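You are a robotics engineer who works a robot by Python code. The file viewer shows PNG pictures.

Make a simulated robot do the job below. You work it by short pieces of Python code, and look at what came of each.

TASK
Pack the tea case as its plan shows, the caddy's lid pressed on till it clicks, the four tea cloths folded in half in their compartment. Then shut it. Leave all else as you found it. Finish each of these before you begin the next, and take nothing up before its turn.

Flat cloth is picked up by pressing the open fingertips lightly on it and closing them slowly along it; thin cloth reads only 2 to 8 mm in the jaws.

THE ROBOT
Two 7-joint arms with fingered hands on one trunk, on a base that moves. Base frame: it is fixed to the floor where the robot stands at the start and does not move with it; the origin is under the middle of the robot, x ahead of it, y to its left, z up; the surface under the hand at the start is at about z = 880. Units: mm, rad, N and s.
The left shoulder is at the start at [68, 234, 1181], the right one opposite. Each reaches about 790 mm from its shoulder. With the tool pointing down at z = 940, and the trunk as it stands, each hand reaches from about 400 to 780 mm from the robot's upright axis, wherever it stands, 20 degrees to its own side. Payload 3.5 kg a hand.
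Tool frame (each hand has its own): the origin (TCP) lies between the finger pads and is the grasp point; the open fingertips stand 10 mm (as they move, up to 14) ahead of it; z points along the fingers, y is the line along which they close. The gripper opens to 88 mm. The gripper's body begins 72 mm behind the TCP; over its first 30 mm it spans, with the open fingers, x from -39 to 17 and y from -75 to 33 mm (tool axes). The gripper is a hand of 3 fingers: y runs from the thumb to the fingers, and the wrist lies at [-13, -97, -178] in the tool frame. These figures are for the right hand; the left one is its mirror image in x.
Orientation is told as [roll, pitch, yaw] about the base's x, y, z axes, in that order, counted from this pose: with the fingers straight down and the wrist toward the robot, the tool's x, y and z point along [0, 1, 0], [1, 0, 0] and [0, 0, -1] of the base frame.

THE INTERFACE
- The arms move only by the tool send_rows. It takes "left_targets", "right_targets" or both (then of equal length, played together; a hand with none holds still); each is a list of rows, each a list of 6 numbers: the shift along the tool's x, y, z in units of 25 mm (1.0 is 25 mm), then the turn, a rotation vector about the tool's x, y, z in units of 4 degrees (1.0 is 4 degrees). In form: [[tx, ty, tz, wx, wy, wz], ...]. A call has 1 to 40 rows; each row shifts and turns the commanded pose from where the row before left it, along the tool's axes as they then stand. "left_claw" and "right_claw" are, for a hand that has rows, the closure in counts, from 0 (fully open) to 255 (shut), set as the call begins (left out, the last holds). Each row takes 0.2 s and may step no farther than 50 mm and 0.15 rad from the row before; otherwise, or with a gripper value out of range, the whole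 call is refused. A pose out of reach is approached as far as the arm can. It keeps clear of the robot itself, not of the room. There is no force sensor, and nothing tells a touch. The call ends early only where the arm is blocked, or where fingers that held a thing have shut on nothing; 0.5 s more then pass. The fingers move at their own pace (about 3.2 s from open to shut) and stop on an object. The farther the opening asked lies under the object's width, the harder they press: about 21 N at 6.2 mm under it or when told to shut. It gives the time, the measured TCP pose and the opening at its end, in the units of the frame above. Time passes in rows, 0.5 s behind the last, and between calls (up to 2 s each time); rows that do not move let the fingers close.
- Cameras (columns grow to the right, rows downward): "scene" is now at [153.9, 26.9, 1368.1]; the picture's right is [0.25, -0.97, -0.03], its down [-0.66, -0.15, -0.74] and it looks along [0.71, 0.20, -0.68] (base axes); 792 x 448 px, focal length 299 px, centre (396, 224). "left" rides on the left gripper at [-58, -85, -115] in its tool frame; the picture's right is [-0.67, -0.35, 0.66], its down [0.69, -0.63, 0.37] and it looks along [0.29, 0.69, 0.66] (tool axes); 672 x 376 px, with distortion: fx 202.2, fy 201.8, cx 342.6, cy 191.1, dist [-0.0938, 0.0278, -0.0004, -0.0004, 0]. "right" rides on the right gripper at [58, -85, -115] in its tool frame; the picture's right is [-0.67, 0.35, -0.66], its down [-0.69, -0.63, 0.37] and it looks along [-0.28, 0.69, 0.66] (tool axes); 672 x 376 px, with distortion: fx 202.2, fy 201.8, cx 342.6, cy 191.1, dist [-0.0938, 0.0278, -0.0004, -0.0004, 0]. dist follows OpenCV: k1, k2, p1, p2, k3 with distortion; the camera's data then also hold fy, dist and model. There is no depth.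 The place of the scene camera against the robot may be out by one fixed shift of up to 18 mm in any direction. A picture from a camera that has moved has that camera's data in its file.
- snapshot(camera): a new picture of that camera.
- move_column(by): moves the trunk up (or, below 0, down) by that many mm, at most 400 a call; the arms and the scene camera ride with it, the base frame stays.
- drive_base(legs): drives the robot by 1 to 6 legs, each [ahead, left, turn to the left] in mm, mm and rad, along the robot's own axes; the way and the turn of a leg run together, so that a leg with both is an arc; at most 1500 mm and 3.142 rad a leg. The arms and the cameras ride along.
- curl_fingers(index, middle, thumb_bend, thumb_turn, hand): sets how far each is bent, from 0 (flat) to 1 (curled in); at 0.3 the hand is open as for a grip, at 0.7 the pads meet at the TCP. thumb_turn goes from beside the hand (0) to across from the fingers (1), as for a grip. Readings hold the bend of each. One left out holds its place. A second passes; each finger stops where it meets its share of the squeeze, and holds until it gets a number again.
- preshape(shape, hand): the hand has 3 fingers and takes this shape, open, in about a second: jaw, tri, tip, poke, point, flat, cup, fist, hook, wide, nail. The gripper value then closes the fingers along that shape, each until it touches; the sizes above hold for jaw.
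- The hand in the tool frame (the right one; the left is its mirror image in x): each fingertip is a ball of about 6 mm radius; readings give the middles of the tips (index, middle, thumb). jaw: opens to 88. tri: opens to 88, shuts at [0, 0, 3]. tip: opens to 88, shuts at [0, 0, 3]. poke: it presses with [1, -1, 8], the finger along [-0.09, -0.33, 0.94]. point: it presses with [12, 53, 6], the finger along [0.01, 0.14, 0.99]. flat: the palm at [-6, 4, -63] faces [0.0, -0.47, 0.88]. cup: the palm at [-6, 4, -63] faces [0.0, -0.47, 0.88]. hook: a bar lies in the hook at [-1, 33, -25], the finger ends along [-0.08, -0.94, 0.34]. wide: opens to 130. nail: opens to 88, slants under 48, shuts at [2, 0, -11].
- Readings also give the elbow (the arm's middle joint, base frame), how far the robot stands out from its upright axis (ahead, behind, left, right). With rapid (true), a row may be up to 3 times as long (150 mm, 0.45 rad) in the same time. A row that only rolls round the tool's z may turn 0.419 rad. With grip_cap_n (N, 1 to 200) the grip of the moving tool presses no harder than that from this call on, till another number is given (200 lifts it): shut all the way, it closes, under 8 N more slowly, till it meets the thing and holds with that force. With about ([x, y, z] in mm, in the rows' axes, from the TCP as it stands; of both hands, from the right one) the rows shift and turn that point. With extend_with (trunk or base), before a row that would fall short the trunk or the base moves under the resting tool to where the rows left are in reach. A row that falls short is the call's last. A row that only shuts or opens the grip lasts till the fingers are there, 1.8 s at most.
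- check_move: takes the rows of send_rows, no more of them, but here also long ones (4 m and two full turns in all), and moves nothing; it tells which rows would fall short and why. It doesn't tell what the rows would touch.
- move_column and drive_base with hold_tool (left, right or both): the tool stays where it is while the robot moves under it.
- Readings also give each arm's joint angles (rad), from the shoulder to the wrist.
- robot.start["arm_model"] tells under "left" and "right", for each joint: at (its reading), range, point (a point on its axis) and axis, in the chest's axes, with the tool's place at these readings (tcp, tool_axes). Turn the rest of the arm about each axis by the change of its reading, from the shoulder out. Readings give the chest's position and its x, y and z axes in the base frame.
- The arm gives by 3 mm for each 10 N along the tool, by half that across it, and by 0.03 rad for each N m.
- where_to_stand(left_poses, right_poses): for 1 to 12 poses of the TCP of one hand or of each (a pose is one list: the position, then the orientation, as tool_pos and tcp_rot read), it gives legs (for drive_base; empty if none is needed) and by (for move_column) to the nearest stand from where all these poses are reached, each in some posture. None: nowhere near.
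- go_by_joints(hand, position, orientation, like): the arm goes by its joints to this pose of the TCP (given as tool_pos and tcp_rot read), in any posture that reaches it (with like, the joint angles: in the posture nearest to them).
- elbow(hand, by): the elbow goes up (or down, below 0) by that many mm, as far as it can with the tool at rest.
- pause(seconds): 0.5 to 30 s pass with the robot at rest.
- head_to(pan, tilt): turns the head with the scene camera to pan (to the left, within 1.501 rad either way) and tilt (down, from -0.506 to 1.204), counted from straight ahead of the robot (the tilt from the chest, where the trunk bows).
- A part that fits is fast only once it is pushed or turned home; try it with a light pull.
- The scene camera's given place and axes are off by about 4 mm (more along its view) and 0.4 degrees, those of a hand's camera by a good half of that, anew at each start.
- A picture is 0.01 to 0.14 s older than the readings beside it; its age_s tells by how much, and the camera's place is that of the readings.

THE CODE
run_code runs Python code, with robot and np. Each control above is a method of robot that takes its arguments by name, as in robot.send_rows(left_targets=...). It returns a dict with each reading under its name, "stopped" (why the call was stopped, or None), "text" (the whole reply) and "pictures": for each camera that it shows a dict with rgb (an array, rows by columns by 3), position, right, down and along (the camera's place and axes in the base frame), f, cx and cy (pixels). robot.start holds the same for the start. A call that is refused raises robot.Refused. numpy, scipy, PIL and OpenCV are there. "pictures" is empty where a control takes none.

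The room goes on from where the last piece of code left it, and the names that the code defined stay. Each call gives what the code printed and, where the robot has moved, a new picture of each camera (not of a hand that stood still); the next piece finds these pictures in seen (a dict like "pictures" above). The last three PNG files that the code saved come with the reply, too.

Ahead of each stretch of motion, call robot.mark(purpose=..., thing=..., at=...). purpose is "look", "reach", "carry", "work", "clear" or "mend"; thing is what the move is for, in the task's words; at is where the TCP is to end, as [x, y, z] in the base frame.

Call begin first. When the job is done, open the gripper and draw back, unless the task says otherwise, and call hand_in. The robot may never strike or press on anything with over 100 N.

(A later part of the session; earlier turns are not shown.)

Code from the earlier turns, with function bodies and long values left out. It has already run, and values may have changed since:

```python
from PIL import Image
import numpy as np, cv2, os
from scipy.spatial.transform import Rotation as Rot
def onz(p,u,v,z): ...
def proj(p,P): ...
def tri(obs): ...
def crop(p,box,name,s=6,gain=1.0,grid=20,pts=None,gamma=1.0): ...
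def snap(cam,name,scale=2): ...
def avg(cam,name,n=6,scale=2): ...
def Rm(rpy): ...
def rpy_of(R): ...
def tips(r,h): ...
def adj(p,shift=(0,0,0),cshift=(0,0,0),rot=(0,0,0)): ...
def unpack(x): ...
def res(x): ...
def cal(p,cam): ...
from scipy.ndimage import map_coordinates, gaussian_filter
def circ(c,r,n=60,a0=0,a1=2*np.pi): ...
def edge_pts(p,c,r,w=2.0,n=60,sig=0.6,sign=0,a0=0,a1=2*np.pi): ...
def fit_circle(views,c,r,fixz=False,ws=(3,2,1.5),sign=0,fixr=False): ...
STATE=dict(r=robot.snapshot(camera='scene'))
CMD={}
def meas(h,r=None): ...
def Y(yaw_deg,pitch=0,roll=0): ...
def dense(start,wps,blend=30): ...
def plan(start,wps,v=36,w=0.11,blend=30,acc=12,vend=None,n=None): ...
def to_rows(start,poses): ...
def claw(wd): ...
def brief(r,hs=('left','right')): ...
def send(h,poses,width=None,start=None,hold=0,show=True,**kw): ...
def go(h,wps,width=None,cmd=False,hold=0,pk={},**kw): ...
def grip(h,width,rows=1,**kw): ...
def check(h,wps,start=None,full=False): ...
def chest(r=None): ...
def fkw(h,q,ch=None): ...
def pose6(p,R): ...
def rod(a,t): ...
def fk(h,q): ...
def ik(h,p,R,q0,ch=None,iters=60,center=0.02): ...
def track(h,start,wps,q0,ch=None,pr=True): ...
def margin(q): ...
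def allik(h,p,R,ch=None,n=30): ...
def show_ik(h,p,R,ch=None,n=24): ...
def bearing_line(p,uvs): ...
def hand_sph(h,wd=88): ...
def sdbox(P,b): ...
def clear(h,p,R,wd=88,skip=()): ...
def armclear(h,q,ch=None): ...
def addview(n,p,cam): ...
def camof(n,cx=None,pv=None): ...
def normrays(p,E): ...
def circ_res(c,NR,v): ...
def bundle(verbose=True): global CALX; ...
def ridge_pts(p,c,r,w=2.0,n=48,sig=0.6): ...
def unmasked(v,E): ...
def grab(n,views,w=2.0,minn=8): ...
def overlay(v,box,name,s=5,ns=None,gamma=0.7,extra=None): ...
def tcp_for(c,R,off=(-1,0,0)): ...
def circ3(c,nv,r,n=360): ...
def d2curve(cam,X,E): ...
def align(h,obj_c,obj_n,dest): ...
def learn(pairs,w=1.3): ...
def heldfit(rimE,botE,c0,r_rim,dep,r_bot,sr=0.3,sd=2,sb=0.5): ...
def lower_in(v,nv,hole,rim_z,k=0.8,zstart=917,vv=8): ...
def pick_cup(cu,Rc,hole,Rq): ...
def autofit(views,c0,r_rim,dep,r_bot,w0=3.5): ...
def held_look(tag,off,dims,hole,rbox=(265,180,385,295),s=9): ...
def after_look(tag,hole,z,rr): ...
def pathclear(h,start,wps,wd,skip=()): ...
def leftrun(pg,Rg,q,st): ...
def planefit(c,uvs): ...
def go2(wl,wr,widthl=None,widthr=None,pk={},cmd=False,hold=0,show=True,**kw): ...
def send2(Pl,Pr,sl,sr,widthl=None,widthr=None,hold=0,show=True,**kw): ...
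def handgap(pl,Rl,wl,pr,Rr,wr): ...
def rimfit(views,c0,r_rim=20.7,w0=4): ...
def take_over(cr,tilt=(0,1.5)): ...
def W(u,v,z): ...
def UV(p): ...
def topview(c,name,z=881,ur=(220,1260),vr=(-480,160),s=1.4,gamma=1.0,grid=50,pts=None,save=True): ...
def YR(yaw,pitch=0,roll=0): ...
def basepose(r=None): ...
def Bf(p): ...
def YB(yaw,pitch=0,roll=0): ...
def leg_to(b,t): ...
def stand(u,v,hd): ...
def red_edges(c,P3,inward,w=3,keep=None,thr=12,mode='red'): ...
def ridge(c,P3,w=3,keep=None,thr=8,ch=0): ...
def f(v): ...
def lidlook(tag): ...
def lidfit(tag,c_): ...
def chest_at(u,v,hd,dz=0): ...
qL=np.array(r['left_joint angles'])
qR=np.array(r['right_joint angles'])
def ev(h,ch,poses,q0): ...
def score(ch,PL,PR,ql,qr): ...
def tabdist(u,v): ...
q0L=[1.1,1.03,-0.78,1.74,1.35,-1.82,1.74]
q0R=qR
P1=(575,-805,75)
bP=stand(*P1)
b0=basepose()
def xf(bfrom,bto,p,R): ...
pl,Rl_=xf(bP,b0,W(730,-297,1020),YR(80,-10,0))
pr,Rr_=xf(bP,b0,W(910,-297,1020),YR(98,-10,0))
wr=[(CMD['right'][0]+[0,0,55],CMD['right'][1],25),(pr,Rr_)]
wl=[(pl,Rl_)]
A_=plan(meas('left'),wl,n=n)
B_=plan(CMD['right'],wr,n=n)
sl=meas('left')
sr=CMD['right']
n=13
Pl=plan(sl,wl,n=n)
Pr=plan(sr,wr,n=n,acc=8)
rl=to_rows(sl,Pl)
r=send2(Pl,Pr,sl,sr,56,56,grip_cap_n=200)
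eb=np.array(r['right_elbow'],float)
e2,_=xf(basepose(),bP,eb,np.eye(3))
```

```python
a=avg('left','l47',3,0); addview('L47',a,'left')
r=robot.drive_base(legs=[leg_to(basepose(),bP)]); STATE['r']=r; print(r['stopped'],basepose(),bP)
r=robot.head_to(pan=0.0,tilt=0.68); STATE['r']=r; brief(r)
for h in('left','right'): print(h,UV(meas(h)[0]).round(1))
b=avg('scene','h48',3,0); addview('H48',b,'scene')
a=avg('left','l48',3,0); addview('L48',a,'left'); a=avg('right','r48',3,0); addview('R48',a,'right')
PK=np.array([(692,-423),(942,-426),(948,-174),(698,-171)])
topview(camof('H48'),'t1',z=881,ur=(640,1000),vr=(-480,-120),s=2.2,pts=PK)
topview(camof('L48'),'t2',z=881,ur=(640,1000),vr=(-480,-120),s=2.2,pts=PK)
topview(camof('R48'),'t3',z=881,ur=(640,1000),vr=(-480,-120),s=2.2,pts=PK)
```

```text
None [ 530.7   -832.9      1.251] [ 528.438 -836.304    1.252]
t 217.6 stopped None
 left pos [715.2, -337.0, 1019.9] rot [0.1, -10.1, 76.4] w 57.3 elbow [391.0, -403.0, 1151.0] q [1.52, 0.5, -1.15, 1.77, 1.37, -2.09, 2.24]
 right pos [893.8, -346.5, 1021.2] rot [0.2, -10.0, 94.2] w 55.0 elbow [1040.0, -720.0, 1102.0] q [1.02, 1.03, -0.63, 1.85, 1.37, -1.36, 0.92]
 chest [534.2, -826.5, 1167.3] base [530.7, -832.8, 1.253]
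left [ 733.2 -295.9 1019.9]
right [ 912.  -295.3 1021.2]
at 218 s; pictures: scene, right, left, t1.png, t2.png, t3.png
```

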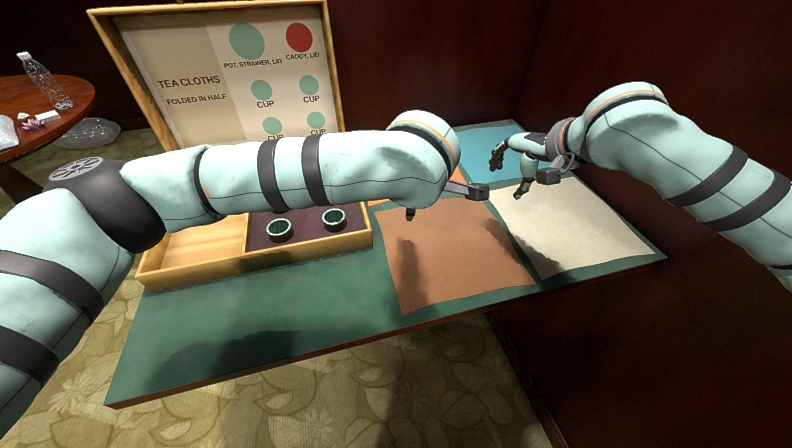

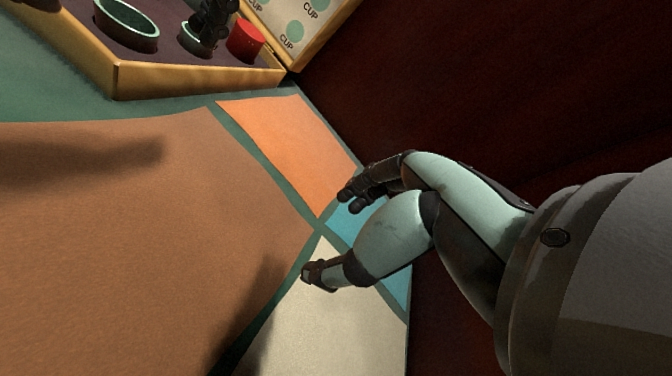

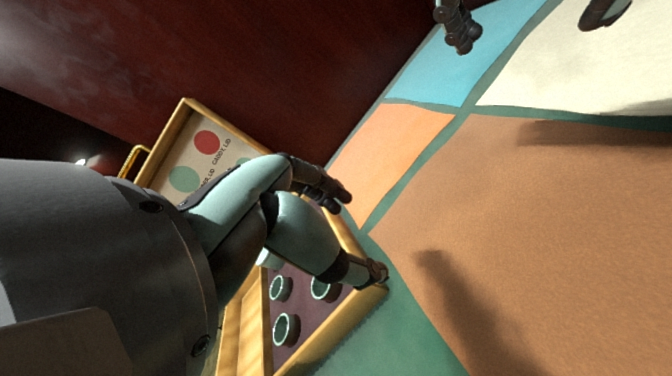

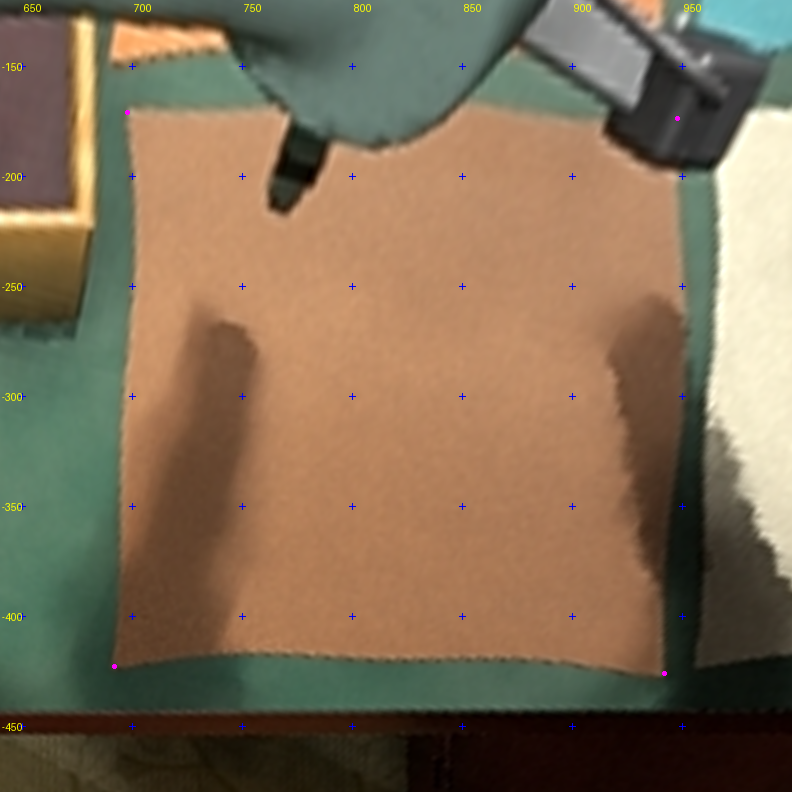

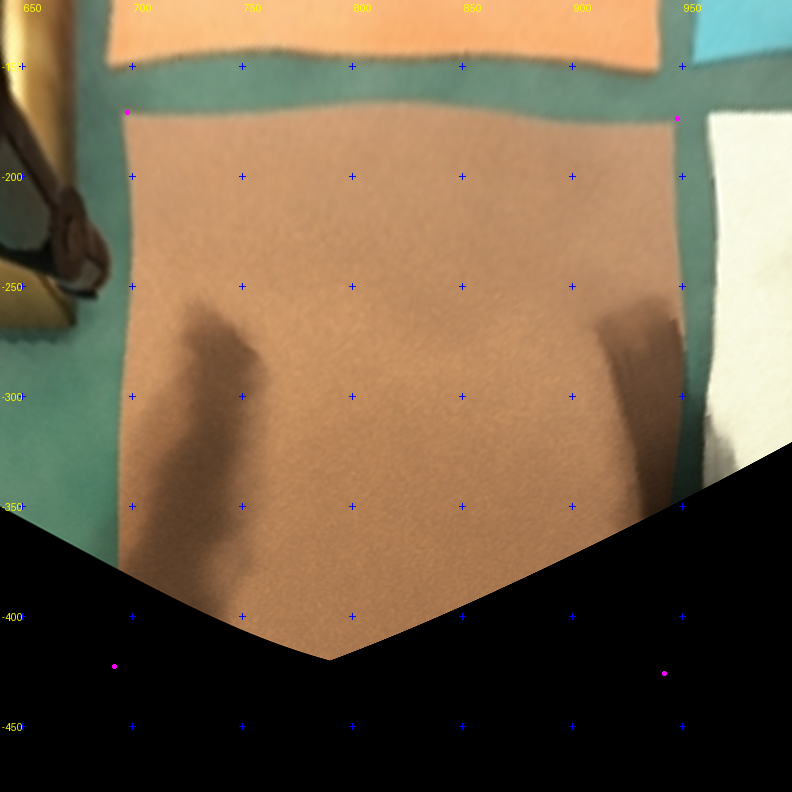

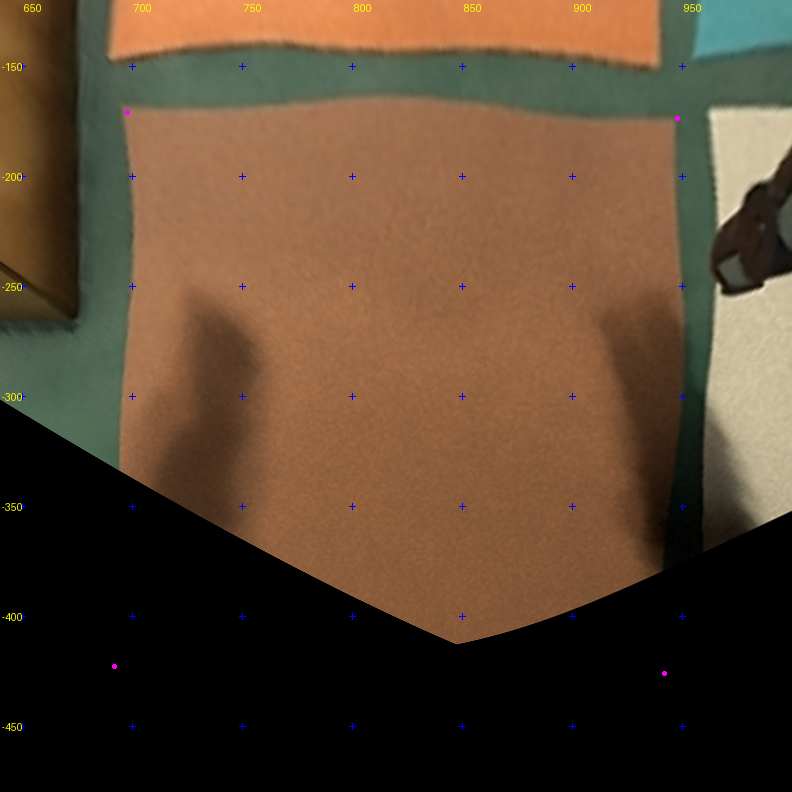

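```python
RLp=YR(82,0,0); RRp=YR(96,0,0)
gl=W(731,-296.3,890.5); gr=W(909,-299,890.5)
print(handgap(gl,RLp,56,gr,RRp,56))
wl=[(gl+[0,0,22],RLp,10),(gl,RLp)]; wr=[(gr+[0,0,22],RRp,10),(gr,RRp)]
print(pathclear('left',meas('left'),wl,56)); check('left',wl); check('right',wr)
robot.mark(purpose='reach',thing="tea cloth (pink)",at=[float(x) for x in gr])
r=go2(wl,wr,pk=dict(v=26,acc=10,vend=2.5))
for h,g in(('left',gl),('right',gr)): print(h,(meas(h)[0]-g).round(1),r[h+'_fingertips'])
```

```text
36.33464389166001
{'table': 1.7, 'lid': 289.5, 'handle': 420.5, 'case': 37.7, 'wall': 388.2, 'back': 423.8, 'pot': 252.4}
every row is in reach
left fingertips at the last pose, as now bent (base frame): [[725.0, -305.0, 888.0], [711.0, -302.0, 888.0], [706.0, -372.0, 887.0]]
every row is in reach
right fingertips at the last pose, as now bent (base frame): [[884.0, -317.0, 888.0], [899.0, -316.0, 888.0], [892.0, -384.0, 888.0]]
t 220.0 stopped None
 left pos [712.8, -337.1, 890.5] rot [-0.2, 0.0, 78.8] w 57.3 elbow [392.0, -419.0, 1082.0] q [1.33, 0.41, -1.23, 1.58, 1.19, -1.85, 2.13]
 right pos [890.8, -349.9, 890.8] rot [-0.1, -0.2, 93.0] w 55.0 elbow [1018.0, -714.0, 1052.0] q [0.91, 0.89, -0.76, 1.69, 1.23, -1.29, 0.86]
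 chest [533.9, -826.7, 1167.3] base [530.7, -832.8, 1.253]
left [-0.2  0.2  0. ] [[-5.3, 34.0, 2.4], [9.5, 34.0, 2.8], [0.2, -34.8, 2.8]]
right [0.2 0.2 0.3] [[4.9, 34.5, 3.2], [-9.5, 34.5, 2.9], [0.2, -33.8, 3.1]]
at 220 s; pictures: scene, right, left
```

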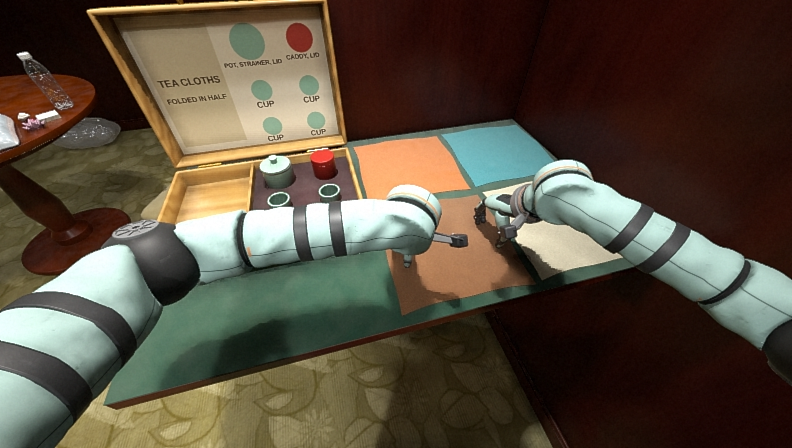

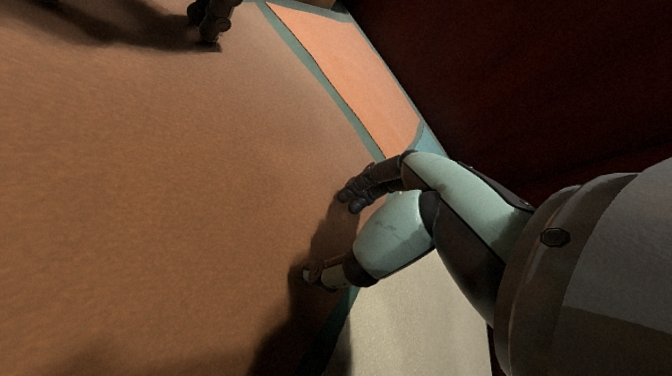

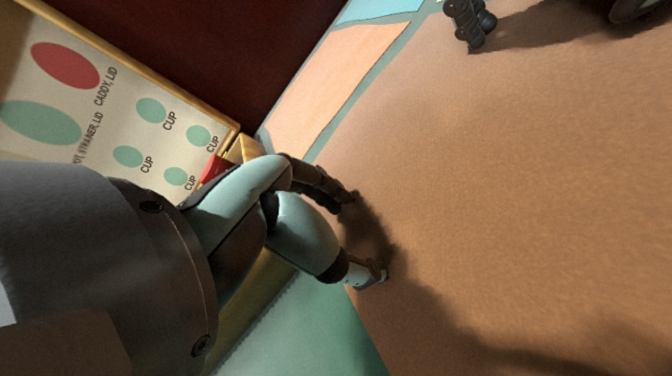

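```python
gl[2]=888; gr[2]=888
robot.mark(purpose='work',thing="tea cloth (pink)",at=[float(x) for x in gr])
r=go2([(gl,RLp)],[(gr,RRp)],cmd=True,pk=dict(v=3,acc=3))
for h,g in(('left',gl),('right',gr)): print(h,(meas(h)[0]-g).round(1),r[h+'_fingertips'])
```

```text
t 220.9 stopped None
 left pos [712.9, -337.1, 889.9] rot [-0.2, -0.2, 78.8] w 57.3 elbow [392.0, -419.0, 1082.0] q [1.32, 0.41, -1.23, 1.58, 1.19, -1.85, 2.12]
 right pos [890.5, -350.2, 890.5] rot [-0.2, -0.2, 92.9] w 55.0 elbow [1018.0, -713.0, 1051.0] q [0.91, 0.89, -0.76, 1.69, 1.23, -1.29, 0.86]
 chest [533.4, -827.5, 1167.4] base [530.7, -832.8, 1.253]
left [-0.1  0.2  1.9] [[-5.3, 34.0, 2.4], [9.5, 34.0, 2.8], [0.2, -34.8, 2.8]]
right [-0.1 -0.1  2.5] [[4.9, 34.5, 3.2], [-9.6, 33.9, 2.8], [-0.6, -33.3, 1.5]]
at 221 s; pictures: scene
```

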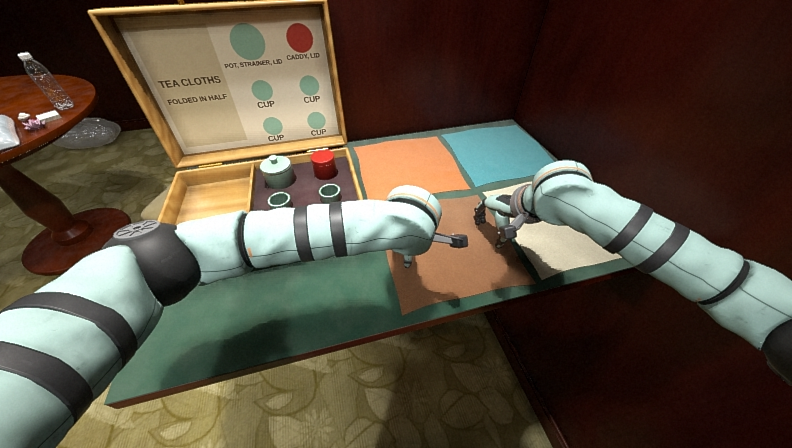

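```python
Z=[[0.]*6]
r=robot.send_rows(left_targets=Z*11,right_targets=Z*11,left_claw=255,right_claw=255,grip_cap_n=200); STATE['r']=r; brief(r)
for h,g in(('left',gl),('right',gr)): print(h,(meas(h)[0]-g).round(1),r[h+'_fingertips'])
b=avg('scene','h49',3,0); addview('H49',b,'scene')
a=avg('left','l49',3,0); addview('L49',a,'left'); a=avg('right','r49',3,0); addview('R49',a,'right')
topview(camof('H49'),'t1',z=881,ur=(640,1000),vr=(-480,-120),s=2.2,pts=PK)
topview(camof('L49'),'t2',z=881,ur=(640,1000),vr=(-480,-120),s=2.2,pts=PK)
```

```text
t 227.1 stopped stopped in row 11 (left hand): the held thing left the tool; the commanded pose is now the measured one
 left pos [713.3, -337.2, 887.9] rot [-0.2, 0.0, 78.8] w 0.0 elbow [393.0, -419.0, 1081.0] q [1.32, 0.41, -1.23, 1.58, 1.19, -1.85, 2.12]
 right pos [890.3, -350.4, 890.8] rot [0.0, 0.1, 92.9] w 3.8 elbow [1018.0, -712.9, 1052.0] q [0.91, 0.89, -0.76, 1.69, 1.24, -1.3, 0.86]
 chest [534.0, -826.5, 1167.2] base [530.7, -832.8, 1.253]
left [ 0.3  0.1 -0.1] [[-4.1, 0.6, 1.3], [8.1, -9.1, -0.5], [2.6, 7.2, -3.9]]
right [-0.3 -0.3  2.8] [[4.9, 8.4, 1.1], [-9.0, -1.0, 3.2], [2.7, -4.8, 0.1]]
at 227 s; pictures: scene, right, left, t1.png, t2.png
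```

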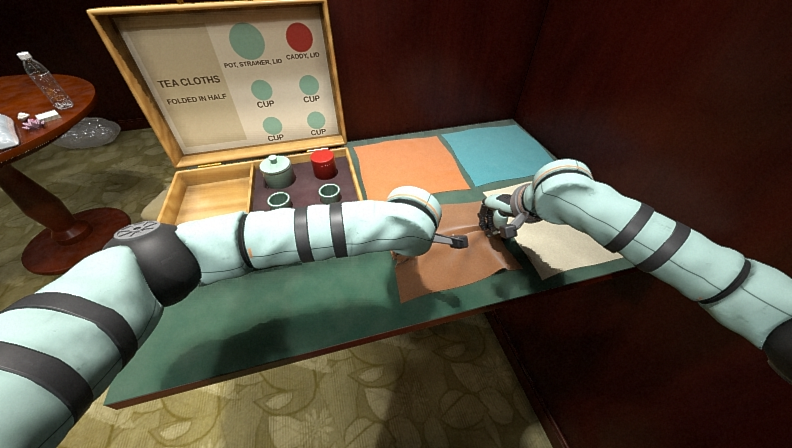

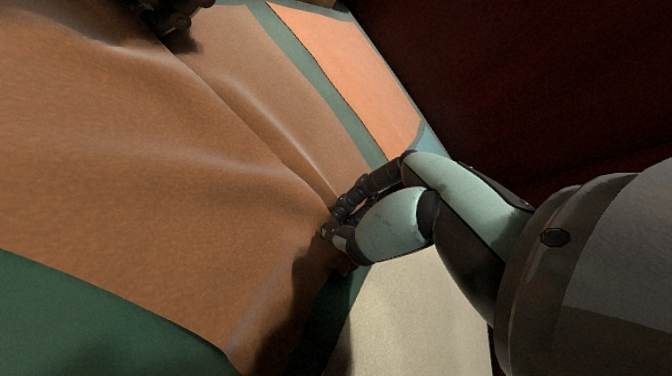

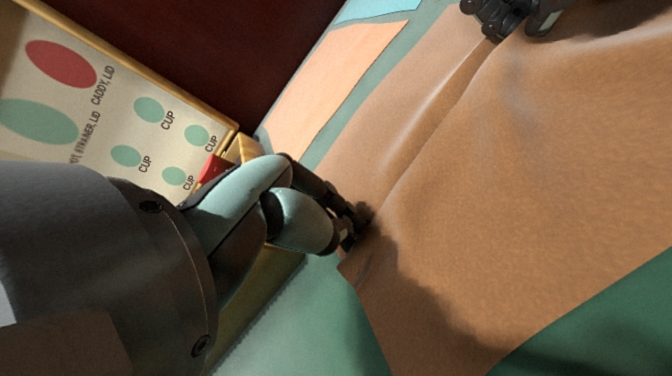

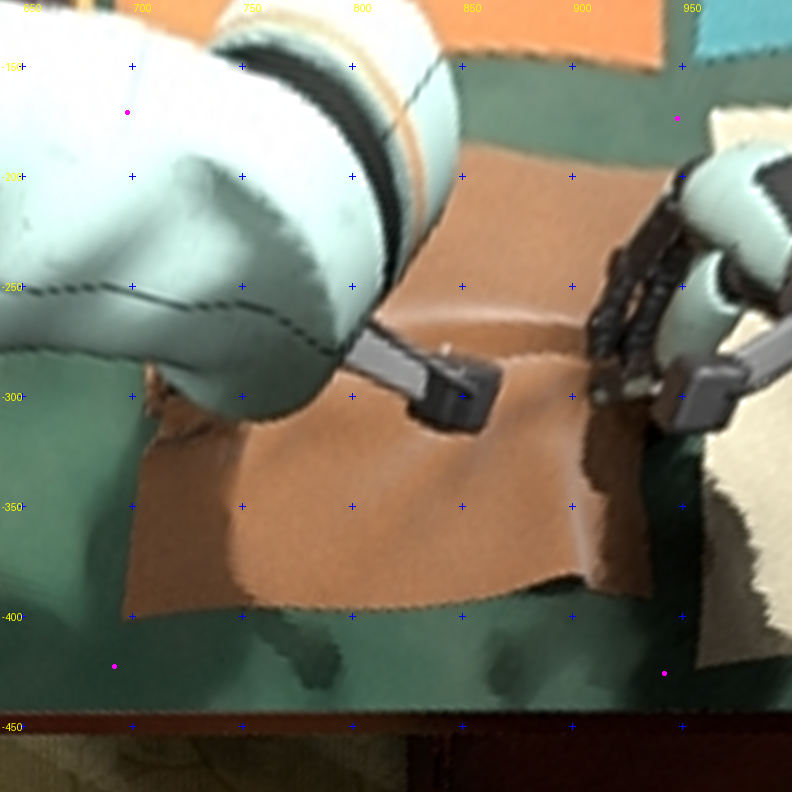

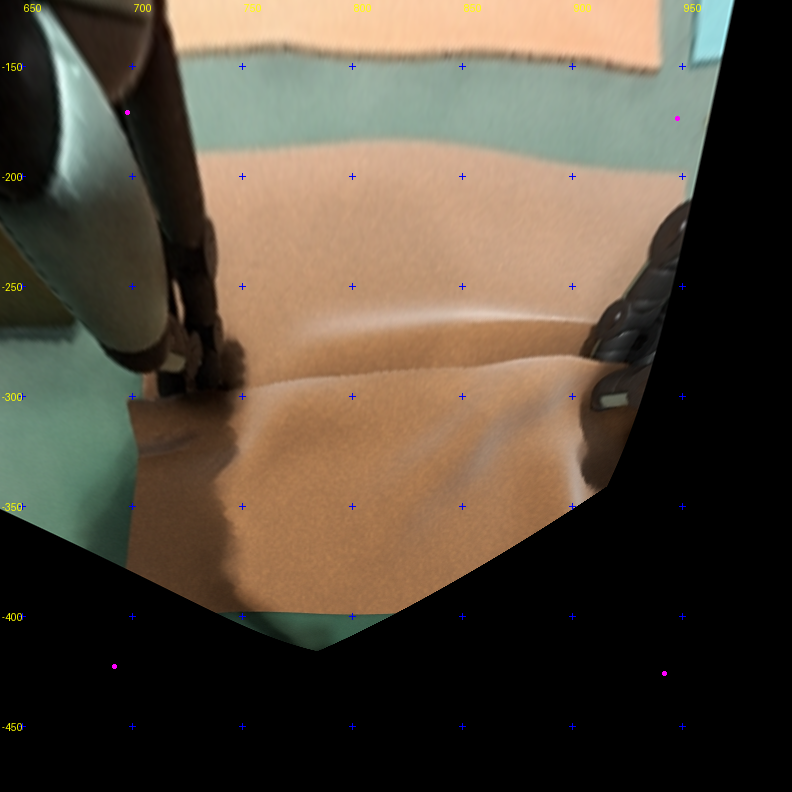

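```python
print(r['text'])
crop(camof('L49'),(290,160,430,300),'c',s=7,gamma=0.5,grid=10)
crop(camof('R49'),(270,160,410,300),'c2',s=7,gamma=0.5,grid=10)
ims=[]
crop(camof('L49'),(440,0,590,90),'t',s=6,gamma=0.5,grid=10); ims.append(np.array(Image.open('t.png')))
crop(camof('R49'),(90,0,240,90),'t',s=6,gamma=0.5,grid=10); ims.append(np.array(Image.open('t.png')))
Image.fromarray(np.vstack(ims)).save('t.png')
```

```text
t: 227.1
left_tool_pos: [713.3, -337.2, 887.9]
left_tcp_rot: [-0.003, 0.0, 1.375]
left_width: 0.0
left_shape: jaw
left_bend: [0.72, 0.75, 0.79, 1.0]
left_fingertips: [[-4.1, 0.6, 1.3], [8.1, -9.1, -0.5], [2.6, 7.2, -3.9]]
left_joint angles: [1.323, 0.41, -1.23, 1.58, 1.189, -1.848, 2.124]
left_elbow: [393.0, -419.0, 1081.0]
right_tool_pos: [890.3, -350.4, 890.8]
right_tcp_rot: [0.0, 0.002, 1.621]
right_width: 3.8
right_shape: jaw
right_bend: [0.7, 0.72, 0.68, 1.0]
right_fingertips: [[4.9, 8.4, 1.1], [-9.0, -1.0, 3.2], [2.7, -4.8, 0.1]]
right_joint angles: [0.913, 0.892, -0.763, 1.688, 1.237, -1.295, 0.86]
right_elbow: [1018.0, -712.9, 1052.0]
left joints allow a turn about the tool's z of: [2.443, -0.698]
right joints allow a turn about the tool's z of: [1.571, -1.92]
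trunk travel left (down, up): [-244.0, 211.0]
robot x, y, heading: [530.7, -832.8, 1.253]
stands out: [610.0, 260.0, 320.0, 500.0]
chest position: [534.0, -826.5, 1167.2]
chest axes: [[0.3105, 0.9427, -0.1221], [-0.9498, 0.3129, 0.0009], [0.039, 0.1157, 0.9925]]
head pan, tilt: [0.002, 0.682]
stopped in row 11 (left hand): the held thing left the tool; the commanded pose is now the measured one
at 227 s; pictures: c.png, c2.png, t.png
```

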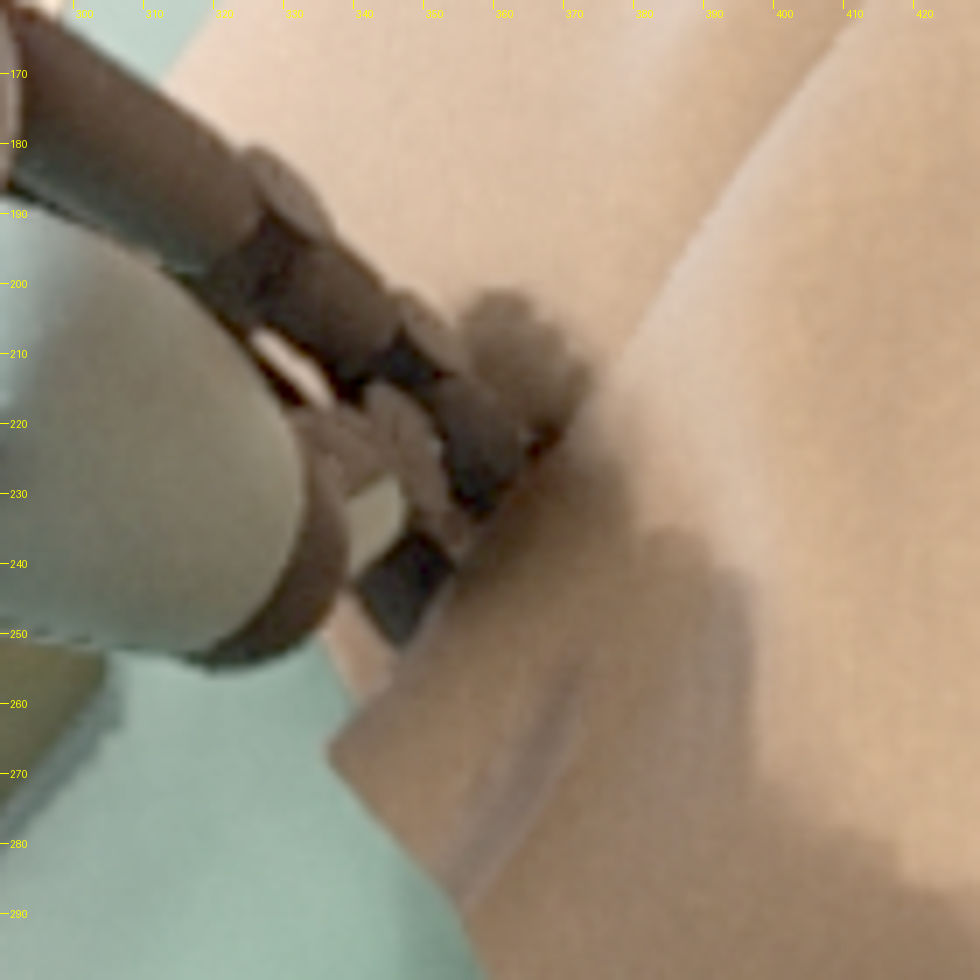

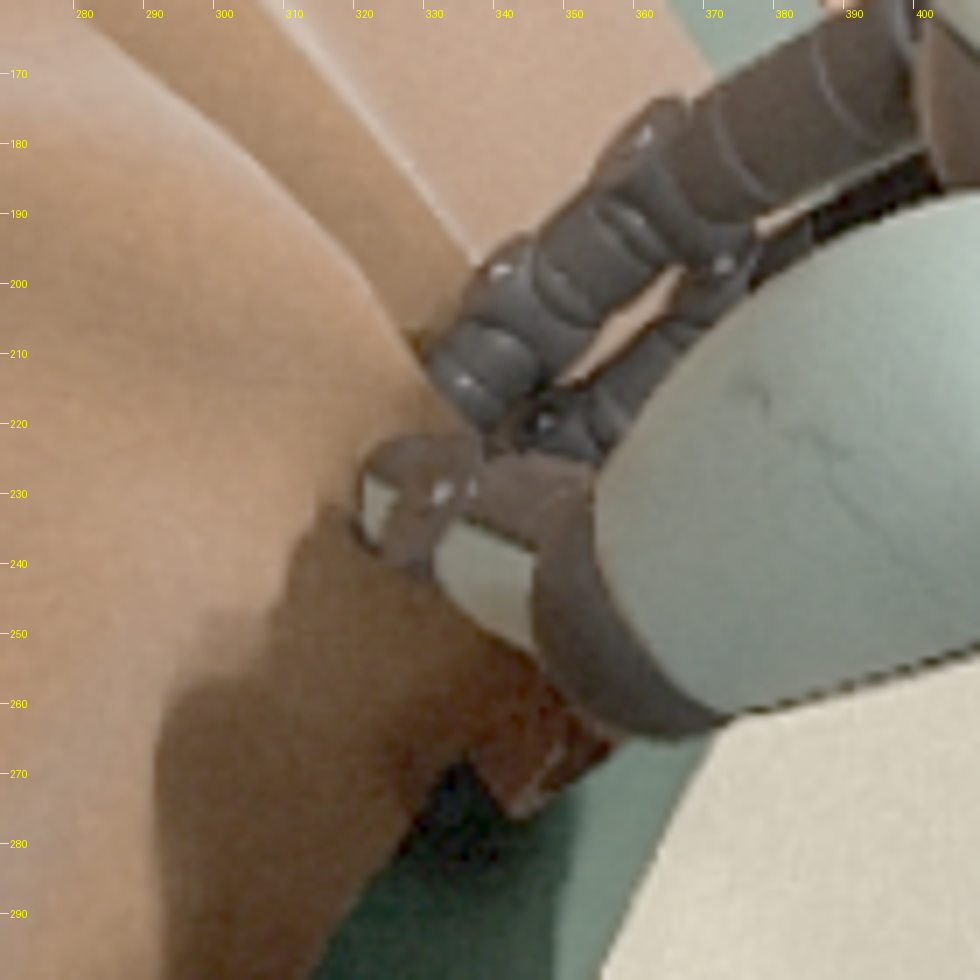

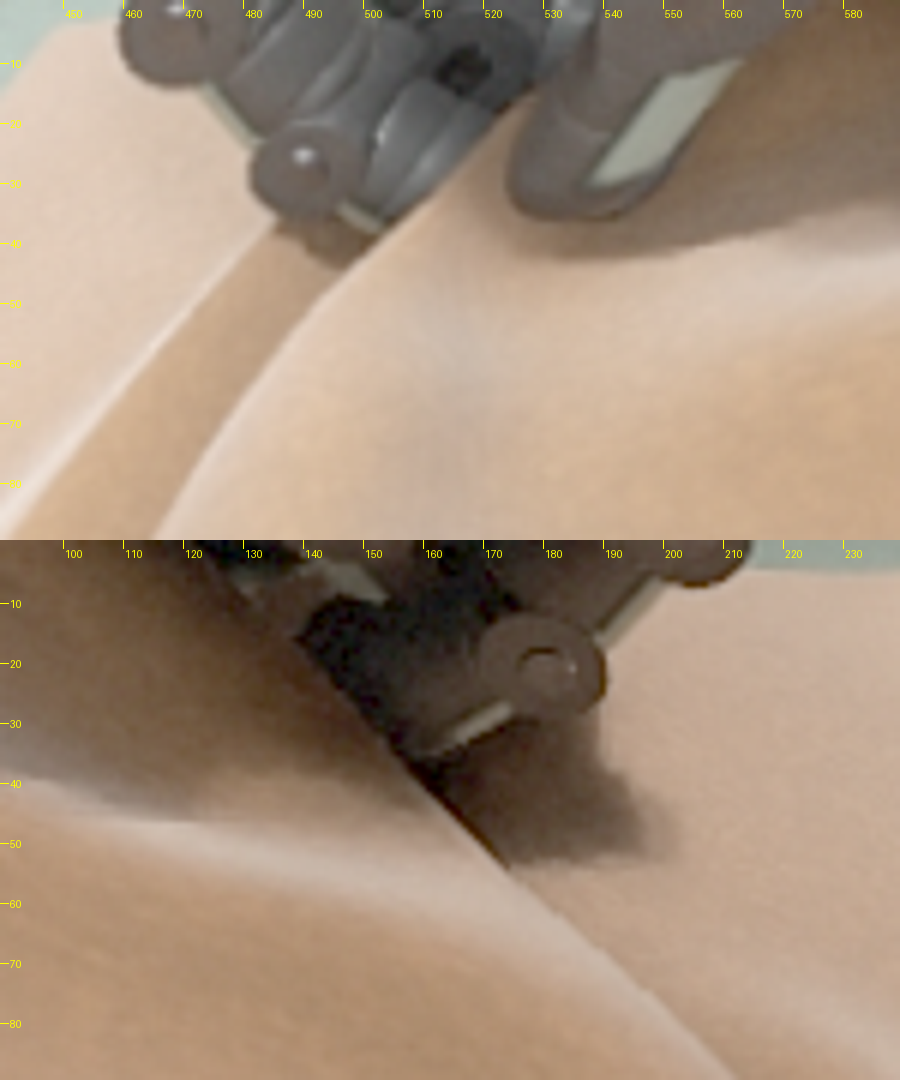

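```python
pl,Rl_=meas('left'); CMD['left']=(pl,Rl_); CMD['right']=meas('right')
robot.mark(purpose='mend',thing="tea cloth (pink)",at=[float(x) for x in W(731,-296.3,889.5)])
gl=W(731,-296.3,889.5)
r=go('left',[(gl,RLp)],width=60,hold=10,pk=dict(v=1),grip_cap_n=6)
print(r['left_fingertips'],r['right_fingertips'],r['right_width'],meas('left')[0]-gl)
def clothlook(tag,ur=(640,1000),vr=(-480,-120),z=881,s=2.2,pts=None):
    b=avg('scene','h'+tag,3,0); addview('H'+tag,b,'scene')
    a=avg('left','l'+tag,3,0); addview('L'+tag,a,'left'); a=avg('right','r'+tag,3,0); addview('R'+tag,a,'right')
    ims=[]
    for k in 'HLR':
        topview(camof(k+tag),'t1',z=z,ur=ur,vr=vr,s=s,pts=pts,gamma=0.7); ims.append(np.array(Image.open('t1.png')))
    Image.fromarray(np.hstack(ims)).save('t1.png')
clothlook('50',s=1.8,pts=PK)
```

```text
t 229.6 stopped None
 left pos [713.0, -337.4, 890.2] rot [-0.2, 0.0, 78.8] w 47.3 elbow [392.0, -419.0, 1082.0] q [1.32, 0.41, -1.23, 1.58, 1.19, -1.85, 2.13]
 chest [533.8, -826.9, 1167.3] base [530.7, -832.8, 1.253]
[[-5.1, 29.5, 2.6], [8.8, 31.5, 2.4], [-0.7, -29.5, 1.7]] [[4.9, 8.4, 1.1], [-8.9, -2.1, 3.0], [2.7, -4.8, 0.1]] 3.6 [-0.026 -0.134  0.7  ]
at 230 s; pictures: scene, left, t1.png
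```

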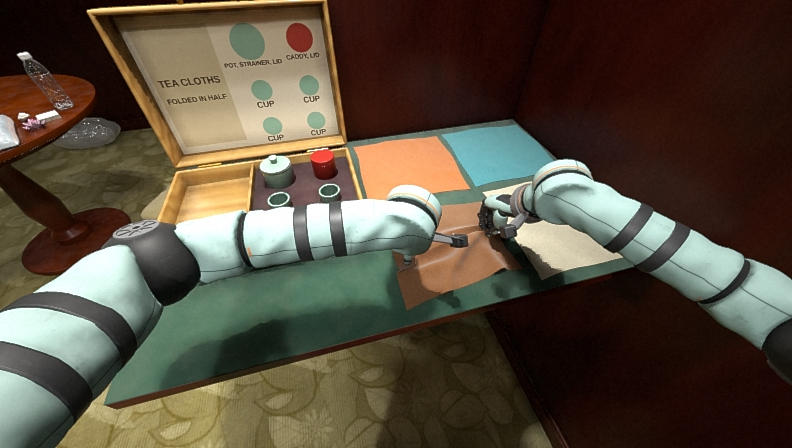

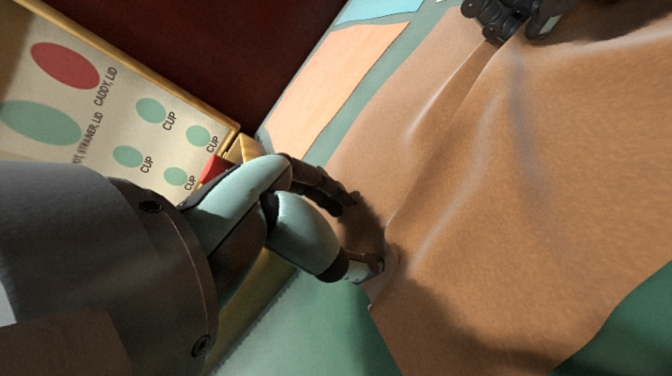

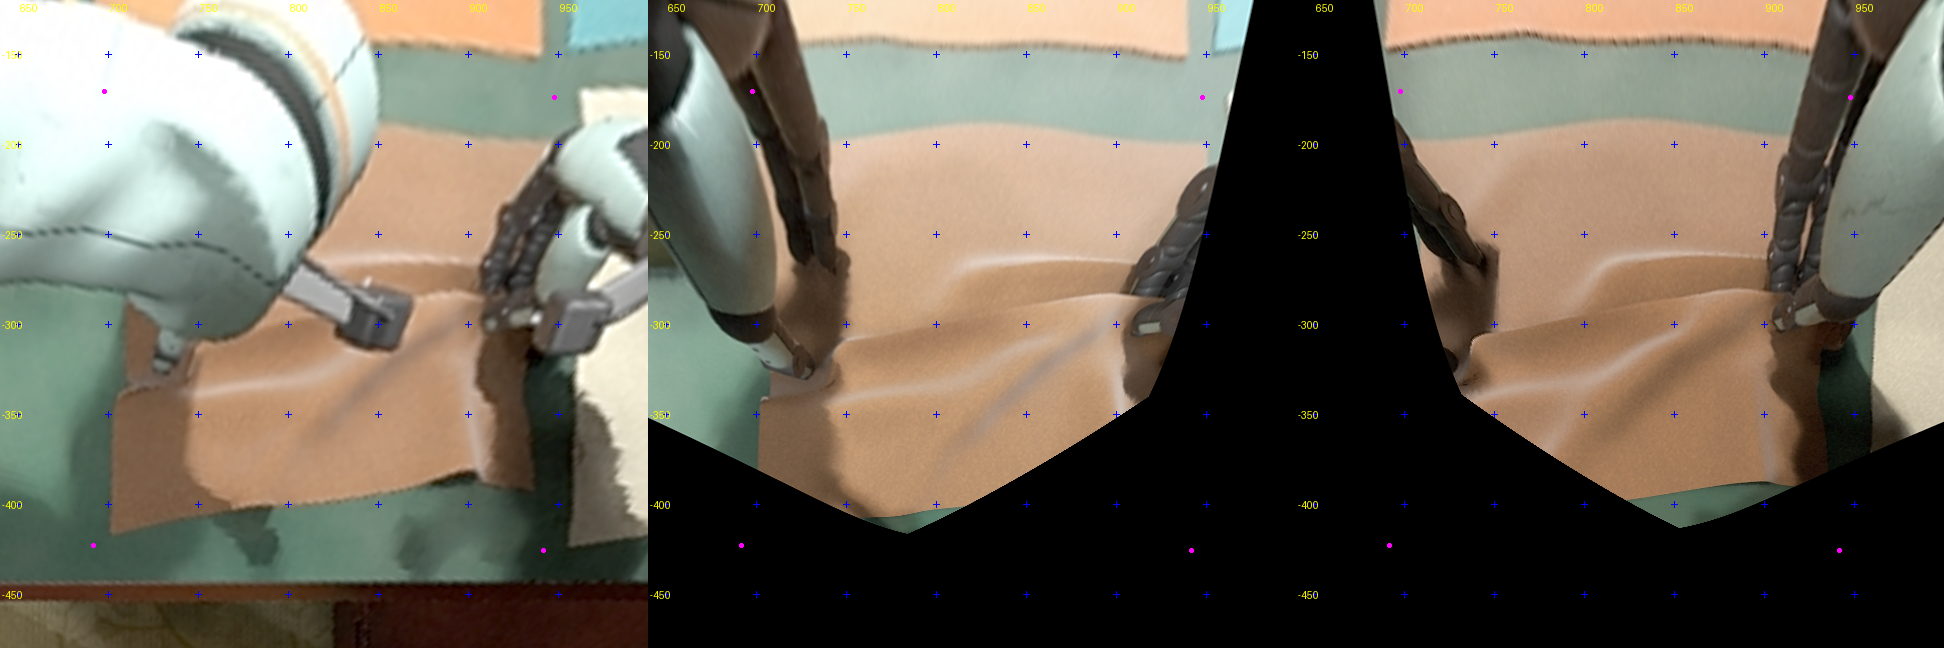

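```python
a=avg('left','l50',6,0); addview('L50',a,'left'); a=avg('right','r50',6,0); addview('R50',a,'right')
def enh(c,box,name,s):
    x0,y0,x1,y1=box; g=c['rgb'].astype(float); l=np.log(g.mean(2)+8); hp=gaussian_filter(l,0.8)-gaussian_filter(l,9)
    im=np.clip(128+hp*600,0,255).astype(np.uint8); Image.fromarray(im).crop(box).resize(((x1-x0)*s,(y1-y0)*s),Image.BICUBIC).save(name+'.png')
enh(camof('L50'),(300,0,672,376),'c',3); enh(camof('R50'),(0,0,400,376),'c2',3)
crop(camof('L50'),(330,190,450,340),'t',s=7,gamma=0.5,grid=10)
```

```text
at 230 s; pictures: c.png, c2.png, t.png
```

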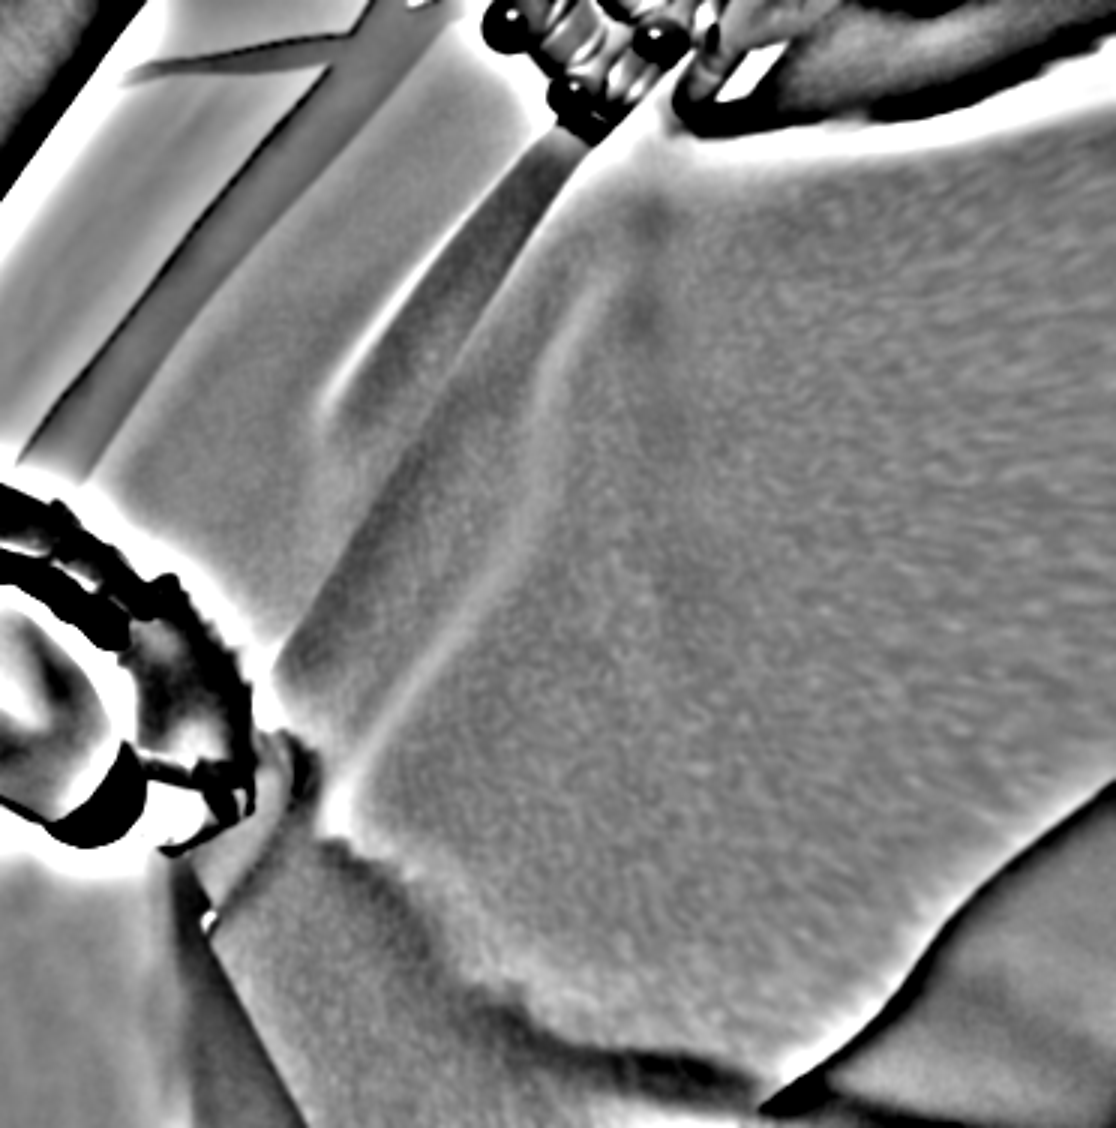

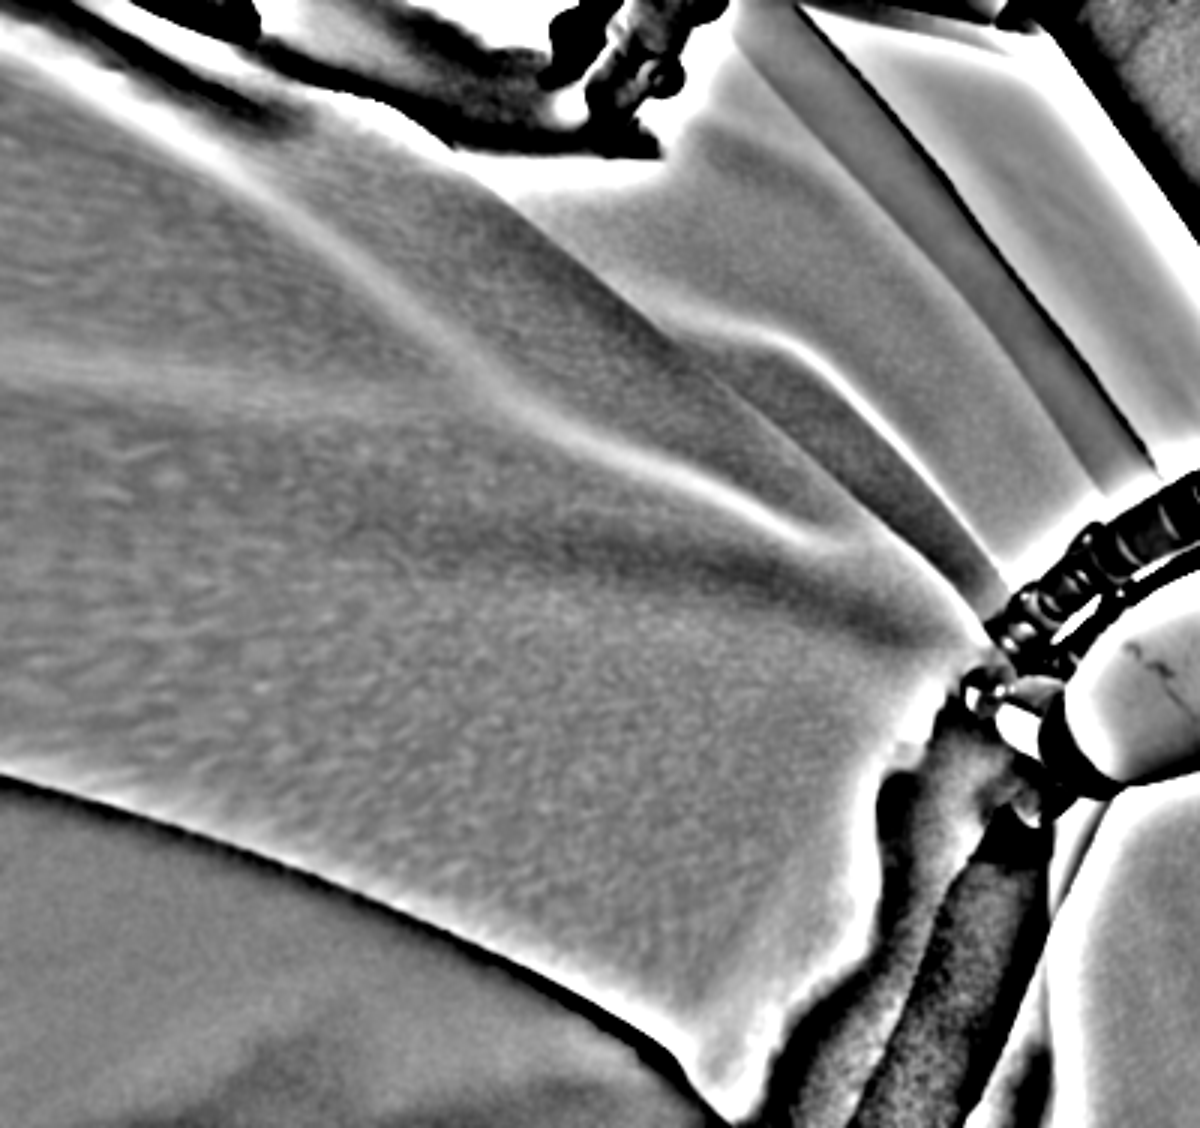

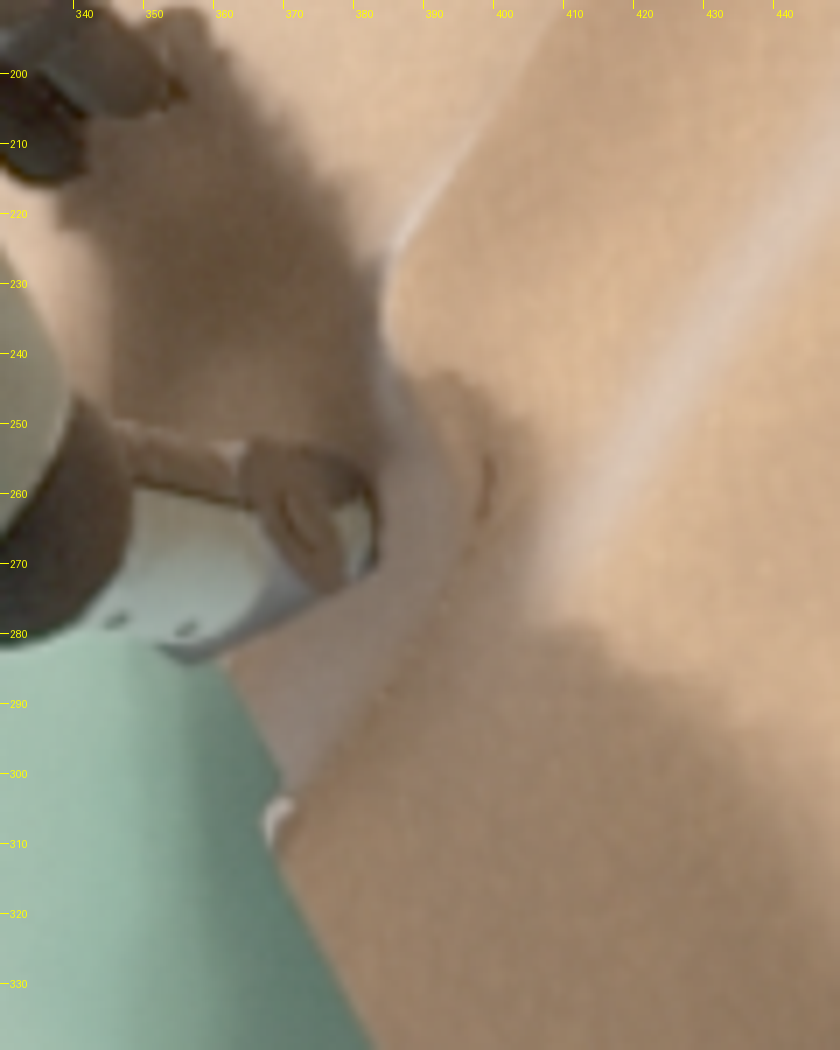

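```python
robot.mark(purpose='mend',thing="tea cloth (pink)",at=[float(x) for x in W(731,-296,897)])
r=go('left',[(W(731,-296.3,888.8),RLp,0.3),(W(727,-265,888.8),RLp)],cmd=True,pk=dict(v=6,acc=4))
print(r['left_fingertips'],meas('left')[0]-CMD['left'][0])
r=go('left',[(W(727,-267,903),RLp,5),(W(729,-296,903),RLp)],cmd=True,pk=dict(v=12,acc=6))
clothlook('51',s=1.8,pts=PK)
```

```text
t 231.3 stopped None
 left pos [711.1, -306.2, 889.9] rot [-0.2, 0.1, 78.8] w 46.8 elbow [391.0, -417.0, 1085.0] q [1.33, 0.42, -1.21, 1.48, 1.16, -1.75, 2.0]
 chest [533.8, -827.1, 1167.3] base [530.7, -832.8, 1.253]
[[-5.1, 29.5, 2.6], [9.4, 28.3, 3.4], [-0.6, -30.3, 2.7]] [ 0.293 -0.411  1.1  ]
t 232.6 stopped None
 left pos [711.0, -337.1, 903.4] rot [-0.2, -0.1, 78.8] w 58.2 elbow [390.0, -417.0, 1087.0] q [1.34, 0.42, -1.21, 1.61, 1.23, -1.89, 2.13]
 chest [533.8, -826.9, 1167.3] base [530.7, -832.8, 1.253]
at 233 s; pictures: scene, left, t1.png
```

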